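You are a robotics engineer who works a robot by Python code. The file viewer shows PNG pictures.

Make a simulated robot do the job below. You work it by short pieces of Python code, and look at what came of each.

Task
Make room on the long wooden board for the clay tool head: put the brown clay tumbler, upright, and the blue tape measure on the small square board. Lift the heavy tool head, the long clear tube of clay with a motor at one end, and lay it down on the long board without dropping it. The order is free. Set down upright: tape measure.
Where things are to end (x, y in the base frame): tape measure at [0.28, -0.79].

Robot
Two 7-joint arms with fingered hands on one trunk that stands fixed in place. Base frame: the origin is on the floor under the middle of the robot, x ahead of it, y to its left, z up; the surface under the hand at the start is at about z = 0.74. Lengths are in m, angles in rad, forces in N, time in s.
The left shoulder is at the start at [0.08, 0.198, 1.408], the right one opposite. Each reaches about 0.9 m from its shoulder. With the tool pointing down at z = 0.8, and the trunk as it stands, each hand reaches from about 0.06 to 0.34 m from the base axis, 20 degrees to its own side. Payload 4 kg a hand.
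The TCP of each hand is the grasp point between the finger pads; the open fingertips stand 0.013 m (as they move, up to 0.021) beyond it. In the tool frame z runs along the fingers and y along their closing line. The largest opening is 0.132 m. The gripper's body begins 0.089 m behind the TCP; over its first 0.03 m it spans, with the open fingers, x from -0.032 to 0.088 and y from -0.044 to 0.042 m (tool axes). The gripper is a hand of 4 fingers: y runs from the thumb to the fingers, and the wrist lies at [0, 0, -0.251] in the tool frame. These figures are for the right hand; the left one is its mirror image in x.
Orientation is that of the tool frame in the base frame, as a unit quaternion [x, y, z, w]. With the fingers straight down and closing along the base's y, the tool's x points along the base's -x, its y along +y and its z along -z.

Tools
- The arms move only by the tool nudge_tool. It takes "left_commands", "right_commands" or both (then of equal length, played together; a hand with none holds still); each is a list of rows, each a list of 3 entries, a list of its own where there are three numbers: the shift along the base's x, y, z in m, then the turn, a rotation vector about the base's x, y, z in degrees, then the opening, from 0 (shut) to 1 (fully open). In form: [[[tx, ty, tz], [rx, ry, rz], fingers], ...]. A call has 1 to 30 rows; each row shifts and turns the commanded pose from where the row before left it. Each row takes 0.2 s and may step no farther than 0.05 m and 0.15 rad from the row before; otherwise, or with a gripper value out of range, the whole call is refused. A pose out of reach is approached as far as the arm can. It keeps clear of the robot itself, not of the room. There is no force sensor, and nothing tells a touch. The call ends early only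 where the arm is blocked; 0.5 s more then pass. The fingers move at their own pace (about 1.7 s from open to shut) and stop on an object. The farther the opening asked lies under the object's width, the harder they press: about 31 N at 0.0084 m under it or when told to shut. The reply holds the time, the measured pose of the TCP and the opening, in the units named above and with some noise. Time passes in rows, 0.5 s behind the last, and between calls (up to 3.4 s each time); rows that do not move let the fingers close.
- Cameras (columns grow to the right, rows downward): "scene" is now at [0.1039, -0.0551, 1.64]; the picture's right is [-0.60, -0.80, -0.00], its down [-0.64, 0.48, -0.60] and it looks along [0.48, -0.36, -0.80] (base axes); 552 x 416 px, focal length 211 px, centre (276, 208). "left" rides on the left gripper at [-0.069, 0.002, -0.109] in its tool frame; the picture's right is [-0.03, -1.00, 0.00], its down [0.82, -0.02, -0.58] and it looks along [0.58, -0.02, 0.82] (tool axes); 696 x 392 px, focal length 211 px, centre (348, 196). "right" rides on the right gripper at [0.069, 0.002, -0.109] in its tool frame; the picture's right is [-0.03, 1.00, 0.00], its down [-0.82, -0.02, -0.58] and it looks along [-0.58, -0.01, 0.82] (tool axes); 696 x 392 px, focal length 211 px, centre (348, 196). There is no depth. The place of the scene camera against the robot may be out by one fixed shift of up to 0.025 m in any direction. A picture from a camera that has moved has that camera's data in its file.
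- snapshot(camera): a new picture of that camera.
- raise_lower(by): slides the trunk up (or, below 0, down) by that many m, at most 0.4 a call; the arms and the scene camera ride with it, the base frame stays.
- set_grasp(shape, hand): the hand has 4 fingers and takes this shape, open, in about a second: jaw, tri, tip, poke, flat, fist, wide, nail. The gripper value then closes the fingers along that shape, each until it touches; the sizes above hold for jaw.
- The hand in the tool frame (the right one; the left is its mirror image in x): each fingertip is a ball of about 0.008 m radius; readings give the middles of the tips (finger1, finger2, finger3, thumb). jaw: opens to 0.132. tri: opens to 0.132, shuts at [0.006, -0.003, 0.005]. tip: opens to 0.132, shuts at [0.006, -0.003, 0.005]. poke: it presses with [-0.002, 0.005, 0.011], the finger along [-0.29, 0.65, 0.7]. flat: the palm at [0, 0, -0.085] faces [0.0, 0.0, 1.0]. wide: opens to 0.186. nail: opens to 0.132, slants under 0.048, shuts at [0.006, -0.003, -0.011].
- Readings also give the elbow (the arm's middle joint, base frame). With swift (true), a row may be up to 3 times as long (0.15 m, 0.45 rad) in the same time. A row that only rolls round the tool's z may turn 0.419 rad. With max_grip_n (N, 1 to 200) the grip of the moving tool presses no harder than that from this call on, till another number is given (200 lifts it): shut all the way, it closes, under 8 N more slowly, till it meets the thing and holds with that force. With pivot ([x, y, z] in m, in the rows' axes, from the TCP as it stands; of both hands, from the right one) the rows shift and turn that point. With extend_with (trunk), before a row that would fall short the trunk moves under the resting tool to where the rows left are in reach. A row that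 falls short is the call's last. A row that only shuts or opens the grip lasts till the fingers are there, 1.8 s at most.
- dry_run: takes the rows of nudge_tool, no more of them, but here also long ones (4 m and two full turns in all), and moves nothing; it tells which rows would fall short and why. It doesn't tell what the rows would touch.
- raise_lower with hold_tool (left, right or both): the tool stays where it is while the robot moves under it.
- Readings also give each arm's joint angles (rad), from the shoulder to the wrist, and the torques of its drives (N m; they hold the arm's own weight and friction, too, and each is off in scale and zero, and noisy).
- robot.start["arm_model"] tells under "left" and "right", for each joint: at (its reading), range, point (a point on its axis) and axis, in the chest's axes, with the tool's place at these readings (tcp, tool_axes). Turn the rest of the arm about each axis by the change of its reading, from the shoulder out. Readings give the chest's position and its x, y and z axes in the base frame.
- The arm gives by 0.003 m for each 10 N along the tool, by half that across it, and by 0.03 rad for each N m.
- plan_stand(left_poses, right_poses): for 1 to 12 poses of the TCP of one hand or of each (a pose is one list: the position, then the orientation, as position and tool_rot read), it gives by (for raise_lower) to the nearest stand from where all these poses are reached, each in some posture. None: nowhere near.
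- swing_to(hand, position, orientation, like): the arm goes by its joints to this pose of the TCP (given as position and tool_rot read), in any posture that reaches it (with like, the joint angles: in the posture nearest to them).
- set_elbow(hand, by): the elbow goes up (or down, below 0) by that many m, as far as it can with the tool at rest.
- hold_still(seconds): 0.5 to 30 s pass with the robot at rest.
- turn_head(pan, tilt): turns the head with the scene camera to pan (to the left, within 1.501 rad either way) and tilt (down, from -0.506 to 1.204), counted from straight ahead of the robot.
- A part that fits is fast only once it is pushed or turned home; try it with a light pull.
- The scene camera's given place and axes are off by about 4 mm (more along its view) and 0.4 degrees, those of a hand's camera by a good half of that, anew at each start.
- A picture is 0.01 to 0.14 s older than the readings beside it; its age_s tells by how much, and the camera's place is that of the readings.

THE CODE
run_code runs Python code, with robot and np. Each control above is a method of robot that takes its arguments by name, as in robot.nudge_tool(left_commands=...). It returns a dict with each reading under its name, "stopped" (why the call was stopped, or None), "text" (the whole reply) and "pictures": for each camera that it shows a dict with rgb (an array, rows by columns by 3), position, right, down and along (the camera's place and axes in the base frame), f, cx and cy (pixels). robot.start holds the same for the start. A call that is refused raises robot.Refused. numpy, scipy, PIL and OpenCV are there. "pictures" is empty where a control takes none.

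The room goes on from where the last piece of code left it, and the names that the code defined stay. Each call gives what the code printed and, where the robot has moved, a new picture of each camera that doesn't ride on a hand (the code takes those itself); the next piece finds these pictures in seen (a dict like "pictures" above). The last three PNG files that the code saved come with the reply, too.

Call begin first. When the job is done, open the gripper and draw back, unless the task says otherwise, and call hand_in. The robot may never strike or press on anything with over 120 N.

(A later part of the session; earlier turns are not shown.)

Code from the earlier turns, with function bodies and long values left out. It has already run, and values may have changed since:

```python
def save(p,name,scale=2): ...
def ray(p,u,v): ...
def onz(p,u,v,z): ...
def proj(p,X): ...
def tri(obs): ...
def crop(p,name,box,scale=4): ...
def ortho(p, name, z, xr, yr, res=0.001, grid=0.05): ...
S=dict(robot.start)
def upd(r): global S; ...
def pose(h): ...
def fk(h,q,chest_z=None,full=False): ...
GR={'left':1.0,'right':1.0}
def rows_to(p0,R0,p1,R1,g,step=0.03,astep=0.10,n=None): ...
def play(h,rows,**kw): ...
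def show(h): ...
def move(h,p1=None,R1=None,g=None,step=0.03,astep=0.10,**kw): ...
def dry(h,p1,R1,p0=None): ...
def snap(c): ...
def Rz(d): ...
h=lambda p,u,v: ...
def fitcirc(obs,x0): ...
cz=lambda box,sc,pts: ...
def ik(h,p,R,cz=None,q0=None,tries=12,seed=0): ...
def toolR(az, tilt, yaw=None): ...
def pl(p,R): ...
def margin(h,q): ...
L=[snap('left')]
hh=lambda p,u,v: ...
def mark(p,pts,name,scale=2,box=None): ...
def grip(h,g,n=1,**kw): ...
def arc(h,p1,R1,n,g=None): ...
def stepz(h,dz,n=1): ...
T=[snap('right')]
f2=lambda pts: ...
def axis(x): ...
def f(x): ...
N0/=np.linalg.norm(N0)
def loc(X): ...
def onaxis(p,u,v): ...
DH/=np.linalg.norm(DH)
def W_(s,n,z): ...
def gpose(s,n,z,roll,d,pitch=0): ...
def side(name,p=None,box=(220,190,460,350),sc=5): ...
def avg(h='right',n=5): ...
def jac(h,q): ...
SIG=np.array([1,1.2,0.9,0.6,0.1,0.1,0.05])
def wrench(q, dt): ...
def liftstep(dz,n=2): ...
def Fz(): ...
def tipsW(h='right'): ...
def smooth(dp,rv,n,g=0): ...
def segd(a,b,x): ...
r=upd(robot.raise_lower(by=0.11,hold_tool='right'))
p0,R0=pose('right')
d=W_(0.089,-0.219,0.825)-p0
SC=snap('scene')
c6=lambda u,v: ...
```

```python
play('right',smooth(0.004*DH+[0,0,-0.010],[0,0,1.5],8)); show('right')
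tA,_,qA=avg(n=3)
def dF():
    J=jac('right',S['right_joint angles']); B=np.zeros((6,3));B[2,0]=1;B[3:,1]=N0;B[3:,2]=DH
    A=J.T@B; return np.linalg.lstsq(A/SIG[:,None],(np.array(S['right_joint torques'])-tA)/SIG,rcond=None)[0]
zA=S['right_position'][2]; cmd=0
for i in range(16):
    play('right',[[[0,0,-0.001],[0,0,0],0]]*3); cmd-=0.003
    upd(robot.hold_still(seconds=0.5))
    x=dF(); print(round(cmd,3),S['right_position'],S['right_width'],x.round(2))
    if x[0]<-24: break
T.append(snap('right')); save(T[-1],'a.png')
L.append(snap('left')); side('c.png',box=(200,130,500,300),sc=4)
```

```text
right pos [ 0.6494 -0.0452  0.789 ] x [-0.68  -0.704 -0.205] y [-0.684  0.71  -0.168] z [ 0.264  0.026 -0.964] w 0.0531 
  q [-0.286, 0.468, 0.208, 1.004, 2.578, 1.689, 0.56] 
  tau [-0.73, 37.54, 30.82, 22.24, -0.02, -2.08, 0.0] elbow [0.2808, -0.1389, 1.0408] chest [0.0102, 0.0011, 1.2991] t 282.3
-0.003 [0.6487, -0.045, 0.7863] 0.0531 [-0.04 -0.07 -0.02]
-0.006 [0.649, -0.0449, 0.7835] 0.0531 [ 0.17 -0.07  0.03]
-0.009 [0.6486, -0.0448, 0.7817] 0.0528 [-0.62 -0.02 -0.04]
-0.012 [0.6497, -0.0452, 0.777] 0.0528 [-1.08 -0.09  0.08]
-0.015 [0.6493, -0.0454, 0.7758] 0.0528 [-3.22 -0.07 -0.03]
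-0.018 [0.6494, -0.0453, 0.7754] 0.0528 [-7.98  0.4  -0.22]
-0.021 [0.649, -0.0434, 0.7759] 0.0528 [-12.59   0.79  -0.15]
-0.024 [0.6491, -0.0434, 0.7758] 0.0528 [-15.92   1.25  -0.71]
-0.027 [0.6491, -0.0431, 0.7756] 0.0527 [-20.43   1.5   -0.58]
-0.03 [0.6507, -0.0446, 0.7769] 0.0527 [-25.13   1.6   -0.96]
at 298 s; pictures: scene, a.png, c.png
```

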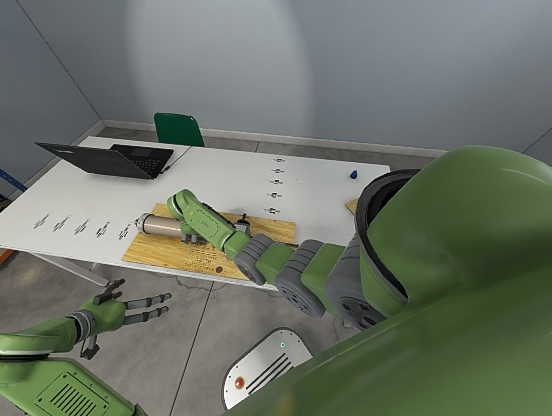

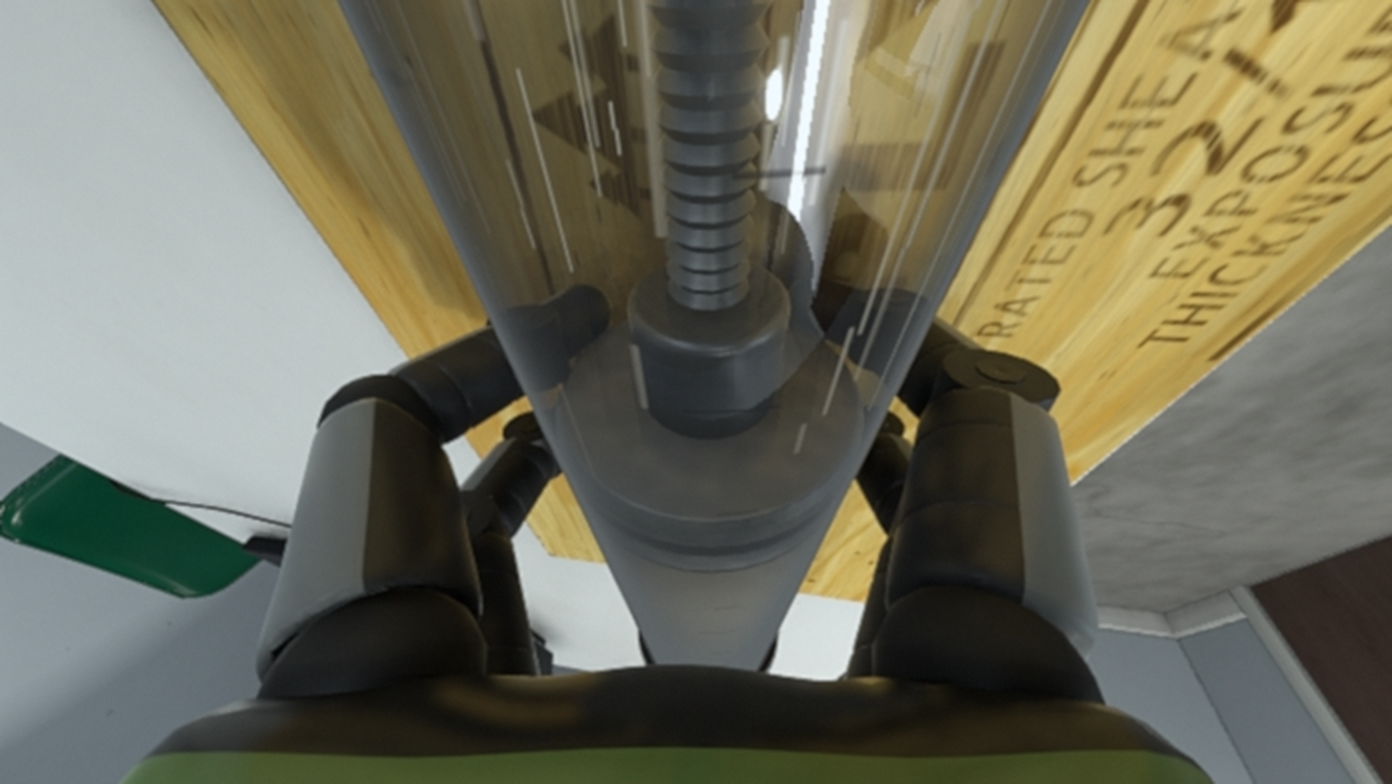

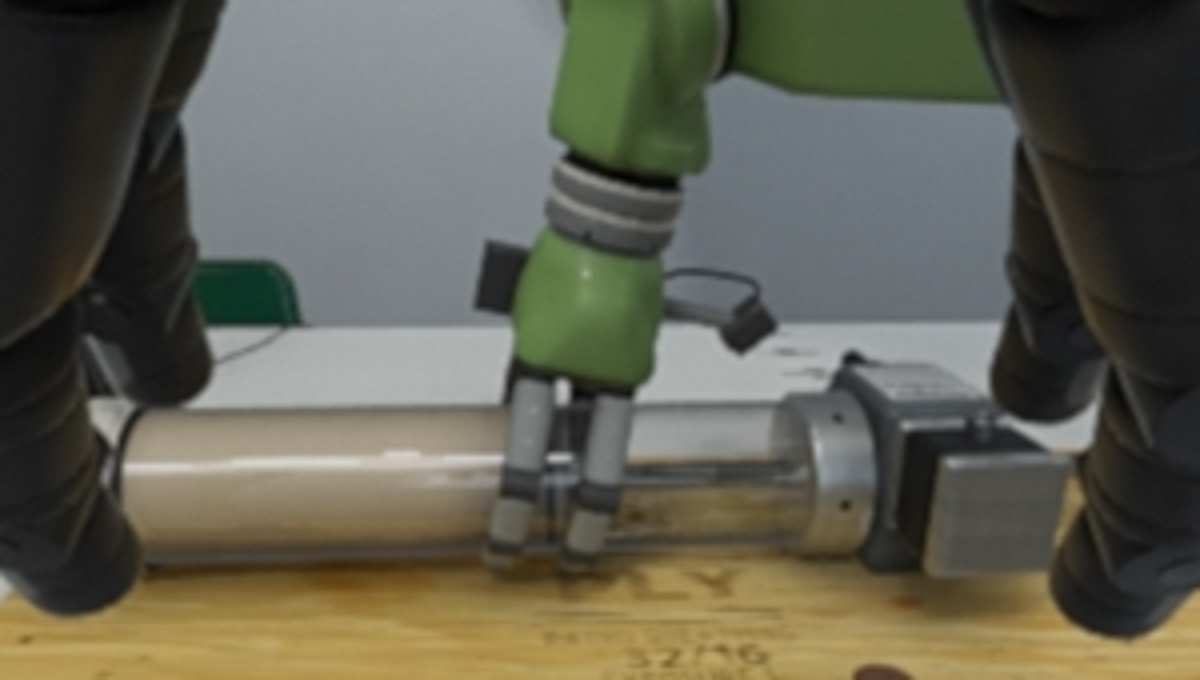

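```python
play('right',[[[0,0,dz],[0,0,0],g] for g,dz in ((0.32,0.001),(0.35,0.003),(0.375,0.004),(0.40,0.004),(0.43,0.003),(0.47,0.003),(0.52,0.003),(0.57,0.003),(0.63,0.003),(0.69,0.003),(0.75,0.003),(0.78,0.002))]); GR['right']=0.78; show('right')
T.append(snap('right')); save(T[-1],'a.png')
print(np.array([loc(x) for x in tipsW()]))
```

```text
right pos [ 0.6481 -0.0443  0.7931] x [-0.673 -0.706 -0.219] y [-0.686  0.707 -0.17 ] z [ 0.275  0.035 -0.961] w 0.1027 
  q [-0.279, 0.476, 0.206, 0.993, 2.592, 1.676, 0.553] 
  tau [-0.99, 15.12, 11.41, 6.92, 0.0, -0.26, 0.0] elbow [0.2846, -0.1372, 1.0403] chest [0.0024, 0.0005, 1.2977] t 301.4
[[ 0.0769 -0.2781  0.7743]
 [ 0.112  -0.279   0.7828]
 [ 0.1105 -0.1621  0.803 ]
 [ 0.0759 -0.1598  0.7941]]
at 301 s; pictures: scene, a.png
```

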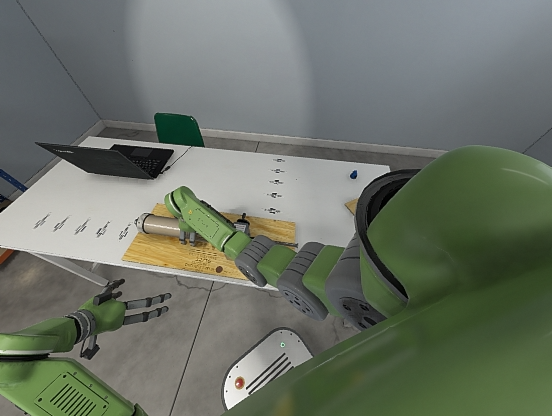

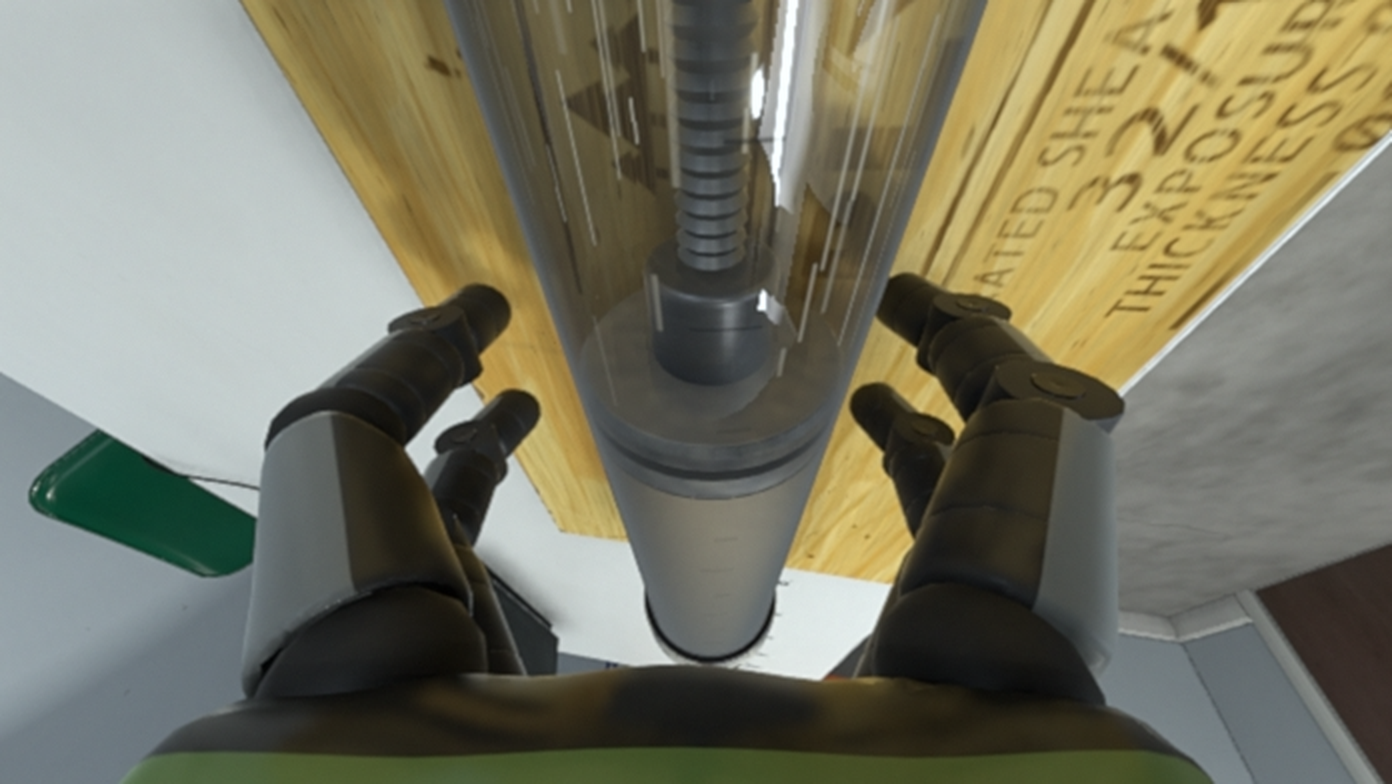

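```python
p0,R0=pose('right')
move('right',p0+[0,0,0.06]-0.004*N0,step=0.012,g=0.85)
move('right',p0+[0,0,0.14],step=0.025,g=1.0)
r=upd(robot.raise_lower(by=0.12)); show('right')
move('right',[0.53,-0.10,1.06],toolR(-10,10,-46))
F=[snap('right')]; save(F[-1],'a.png')
ortho(F[-1],'b.png',0.752,(0.15,1.05),(-0.55,0.35),0.001,0.1)
```

```text
right pos [ 0.6452 -0.0413  0.855 ] x [-0.671 -0.708 -0.218] y [-0.688  0.705 -0.171] z [ 0.275  0.036 -0.961] w 0.1105 
  q [-0.288, 0.433, 0.332, 1.084, 2.482, 1.908, 0.447] 
  tau [-0.69, 15.6, 11.15, 6.44, 0.02, -0.12, -0.1] elbow [0.2847, -0.1367, 1.0496] chest [0.0022, 0.0006, 1.2977] t 302.9
right pos [ 0.65   -0.046   0.9333] x [-0.673 -0.707 -0.218] y [-0.686  0.707 -0.172] z [ 0.276  0.033 -0.961] w 0.1318 
  q [-0.279, 0.447, 0.476, 1.103, 2.339, 2.173, 0.286] 
  tau [-1.22, 16.15, 11.78, 6.29, -0.03, -0.09, -0.07] elbow [0.2972, -0.133, 1.0735] chest [0.0023, 0.0006, 1.2977] t 304.1
right pos [ 0.6481 -0.0452  1.0514] x [-0.673 -0.708 -0.215] y [-0.688  0.706 -0.169] z [ 0.271  0.034 -0.962] w 0.1318 
  q [-0.281, 0.457, 0.456, 1.119, 2.33, 2.185, 0.278] 
  tau [-0.66, 15.68, 12.05, 6.89, -0.06, -0.13, -0.05] elbow [0.298, -0.1343, 1.1934] chest [0.0013, 0.0004, 1.4158] t 306.7
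right pos [ 0.5307 -0.0991  1.061 ] x [-0.677  0.723 -0.138] y [0.715 0.691 0.107] z [ 0.173 -0.026 -0.985] w 0.1318 
  q [-0.251, 0.026, 0.768, 1.396, 1.878, 2.74, 1.407] 
  tau [-0.68, 11.89, 11.2, 6.38, 0.07, -0.19, 0.01] elbow [0.2246, -0.1576, 1.1605] chest [0.003, 0.0012, 1.4207] t 310.4
at 310 s; pictures: scene, a.png, b.png
```

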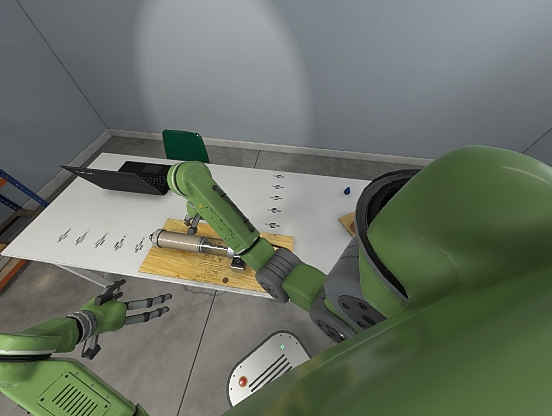

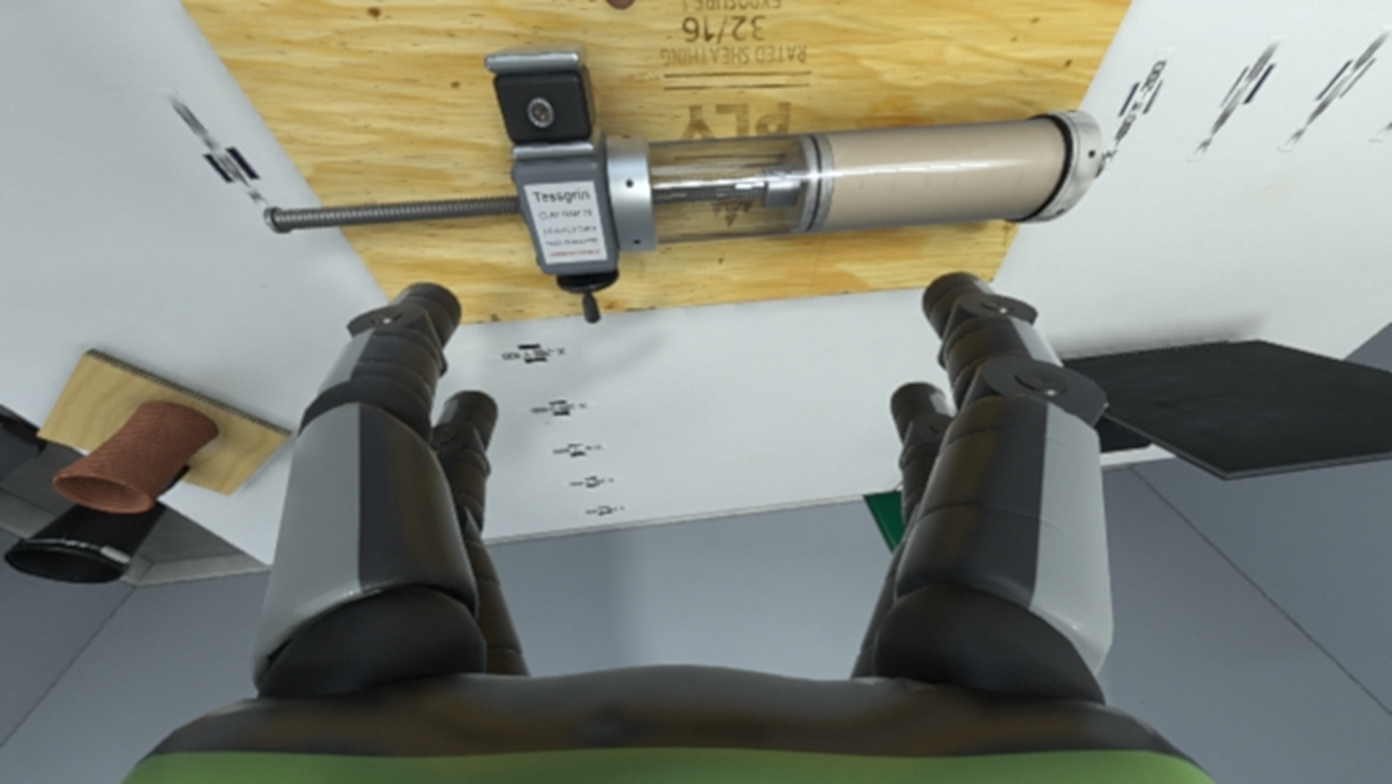

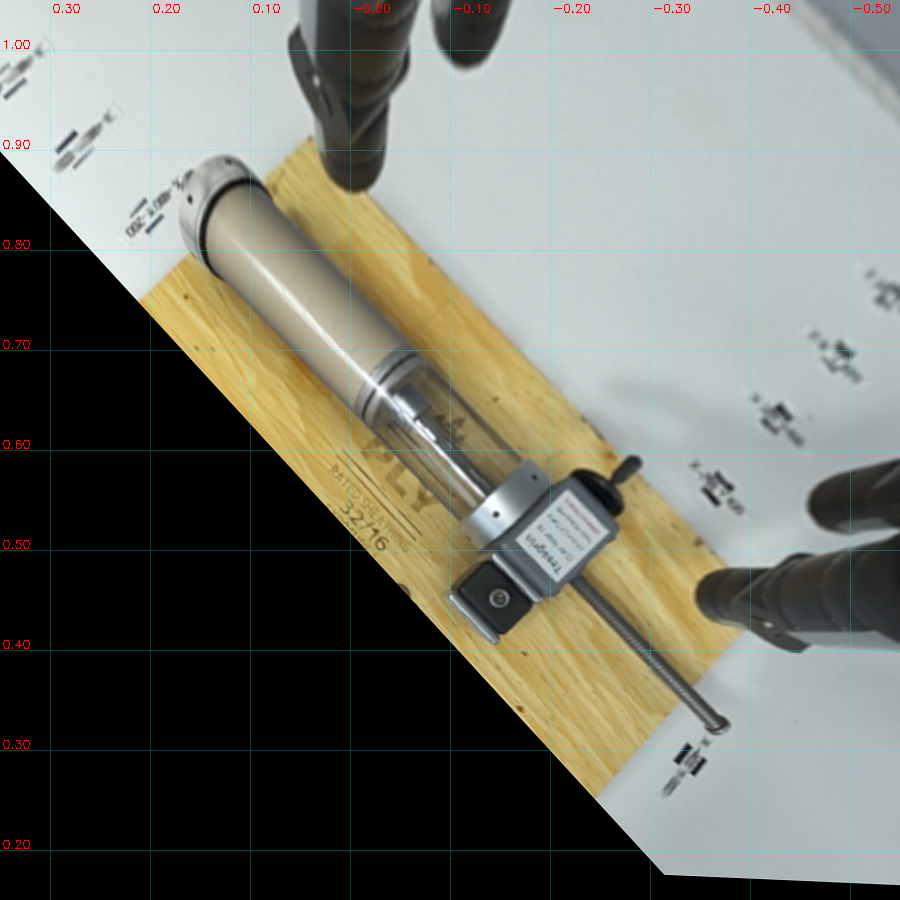

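```python
for nm,uv,z in [('rod end',(272,220),0.797),('cap',(1078,165),0.795)]: print(nm,loc(onz(*hh(F[-1],*uv),z)))
rows=arc('right',[0.24,-0.64,1.04],toolR(-60,5,-25),24)
print(robot.dry_run(right_commands=rows)['text'])
play('right',rows); show('right')
upd(robot.hold_still(seconds=2))
F.append(snap('right')); mark(F[-1],[[0.28-0.021*np.cos(np.radians(35)),-0.79+0.021*np.sin(np.radians(35)),0.8112]],'a.png')
SC=snap('scene'); crop(SC,'b.png',(110,160,360,310),5)
print('coin',onz(SC,225.3,280.2,0.752))
```

```text
rod end [-0.3314 -0.2329  0.797 ]
cap [ 0.3296 -0.2286  0.795 ]
every row is in reach
right fingertips at the last pose, as now bent (base frame): [[0.255, -0.567, 1.029], [0.288, -0.582, 1.032], [0.226, -0.715, 1.04], [0.192, -0.7, 1.036]]
right pos [ 0.241  -0.6412  1.04  ] x [-0.907  0.415 -0.072] y [ 0.42   0.906 -0.058] z [ 0.041 -0.083 -0.996] w 0.1318 
  q [1.232, -0.047, 1.052, 0.977, 2.225, 2.426, -0.154] 
  tau [-1.16, 11.35, 11.87, 6.53, 0.05, -0.05, -0.03] elbow [0.1311, -0.3424, 1.2037] chest [0.002, -0.002, 1.429] t 316.1
coin [ 0.4687 -0.0558  0.752 ]
at 318 s; pictures: scene, a.png, b.png
```

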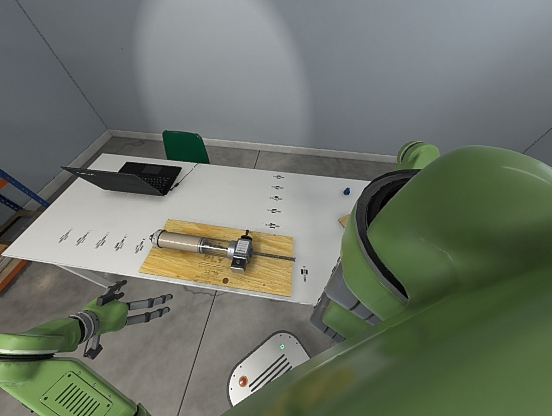

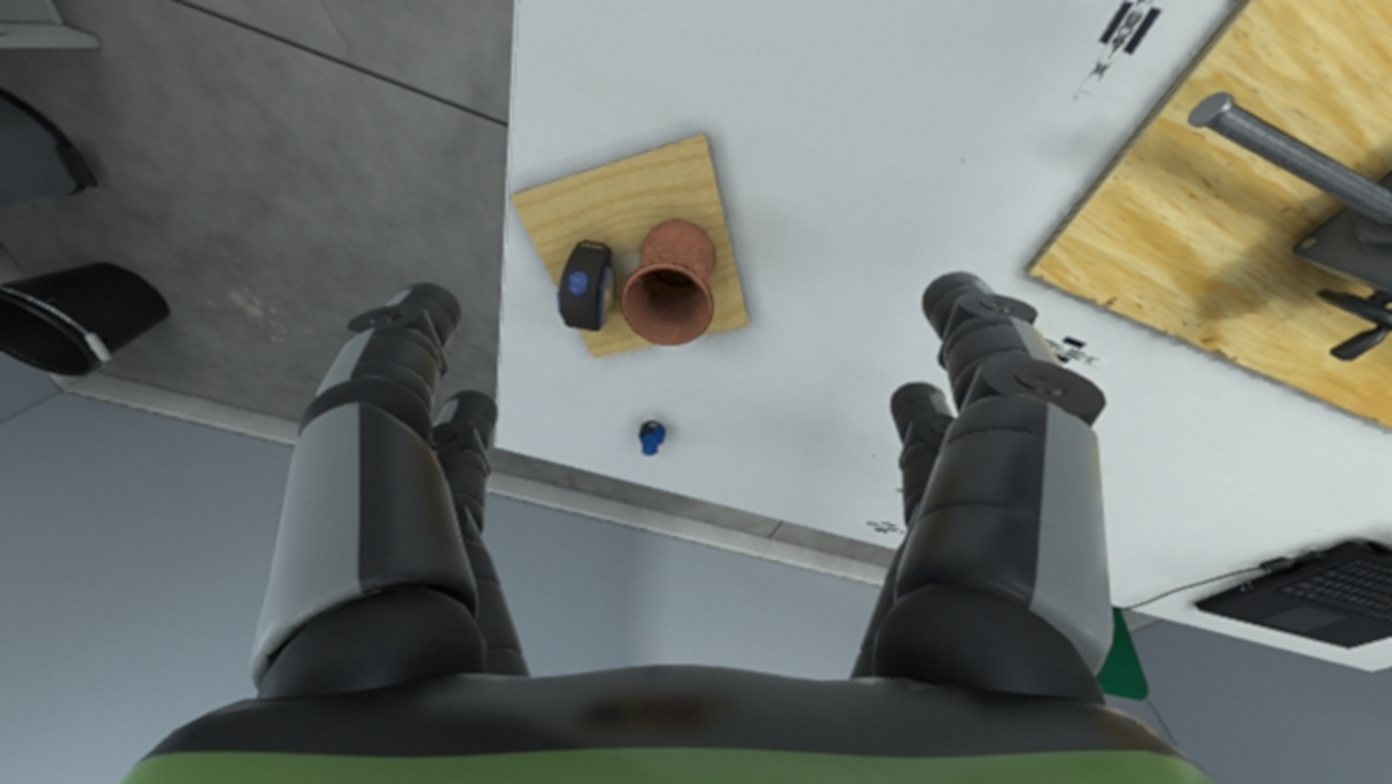

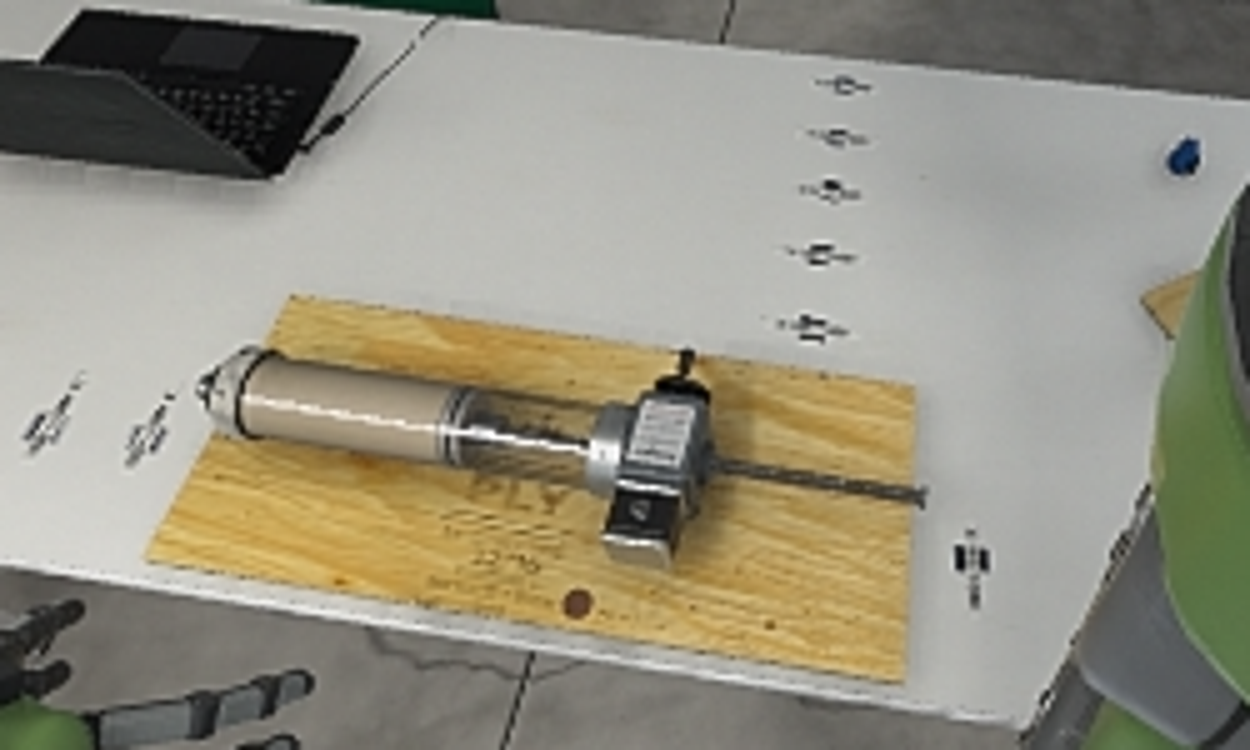

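Request:
hand_in()

```text
Handed in.
```

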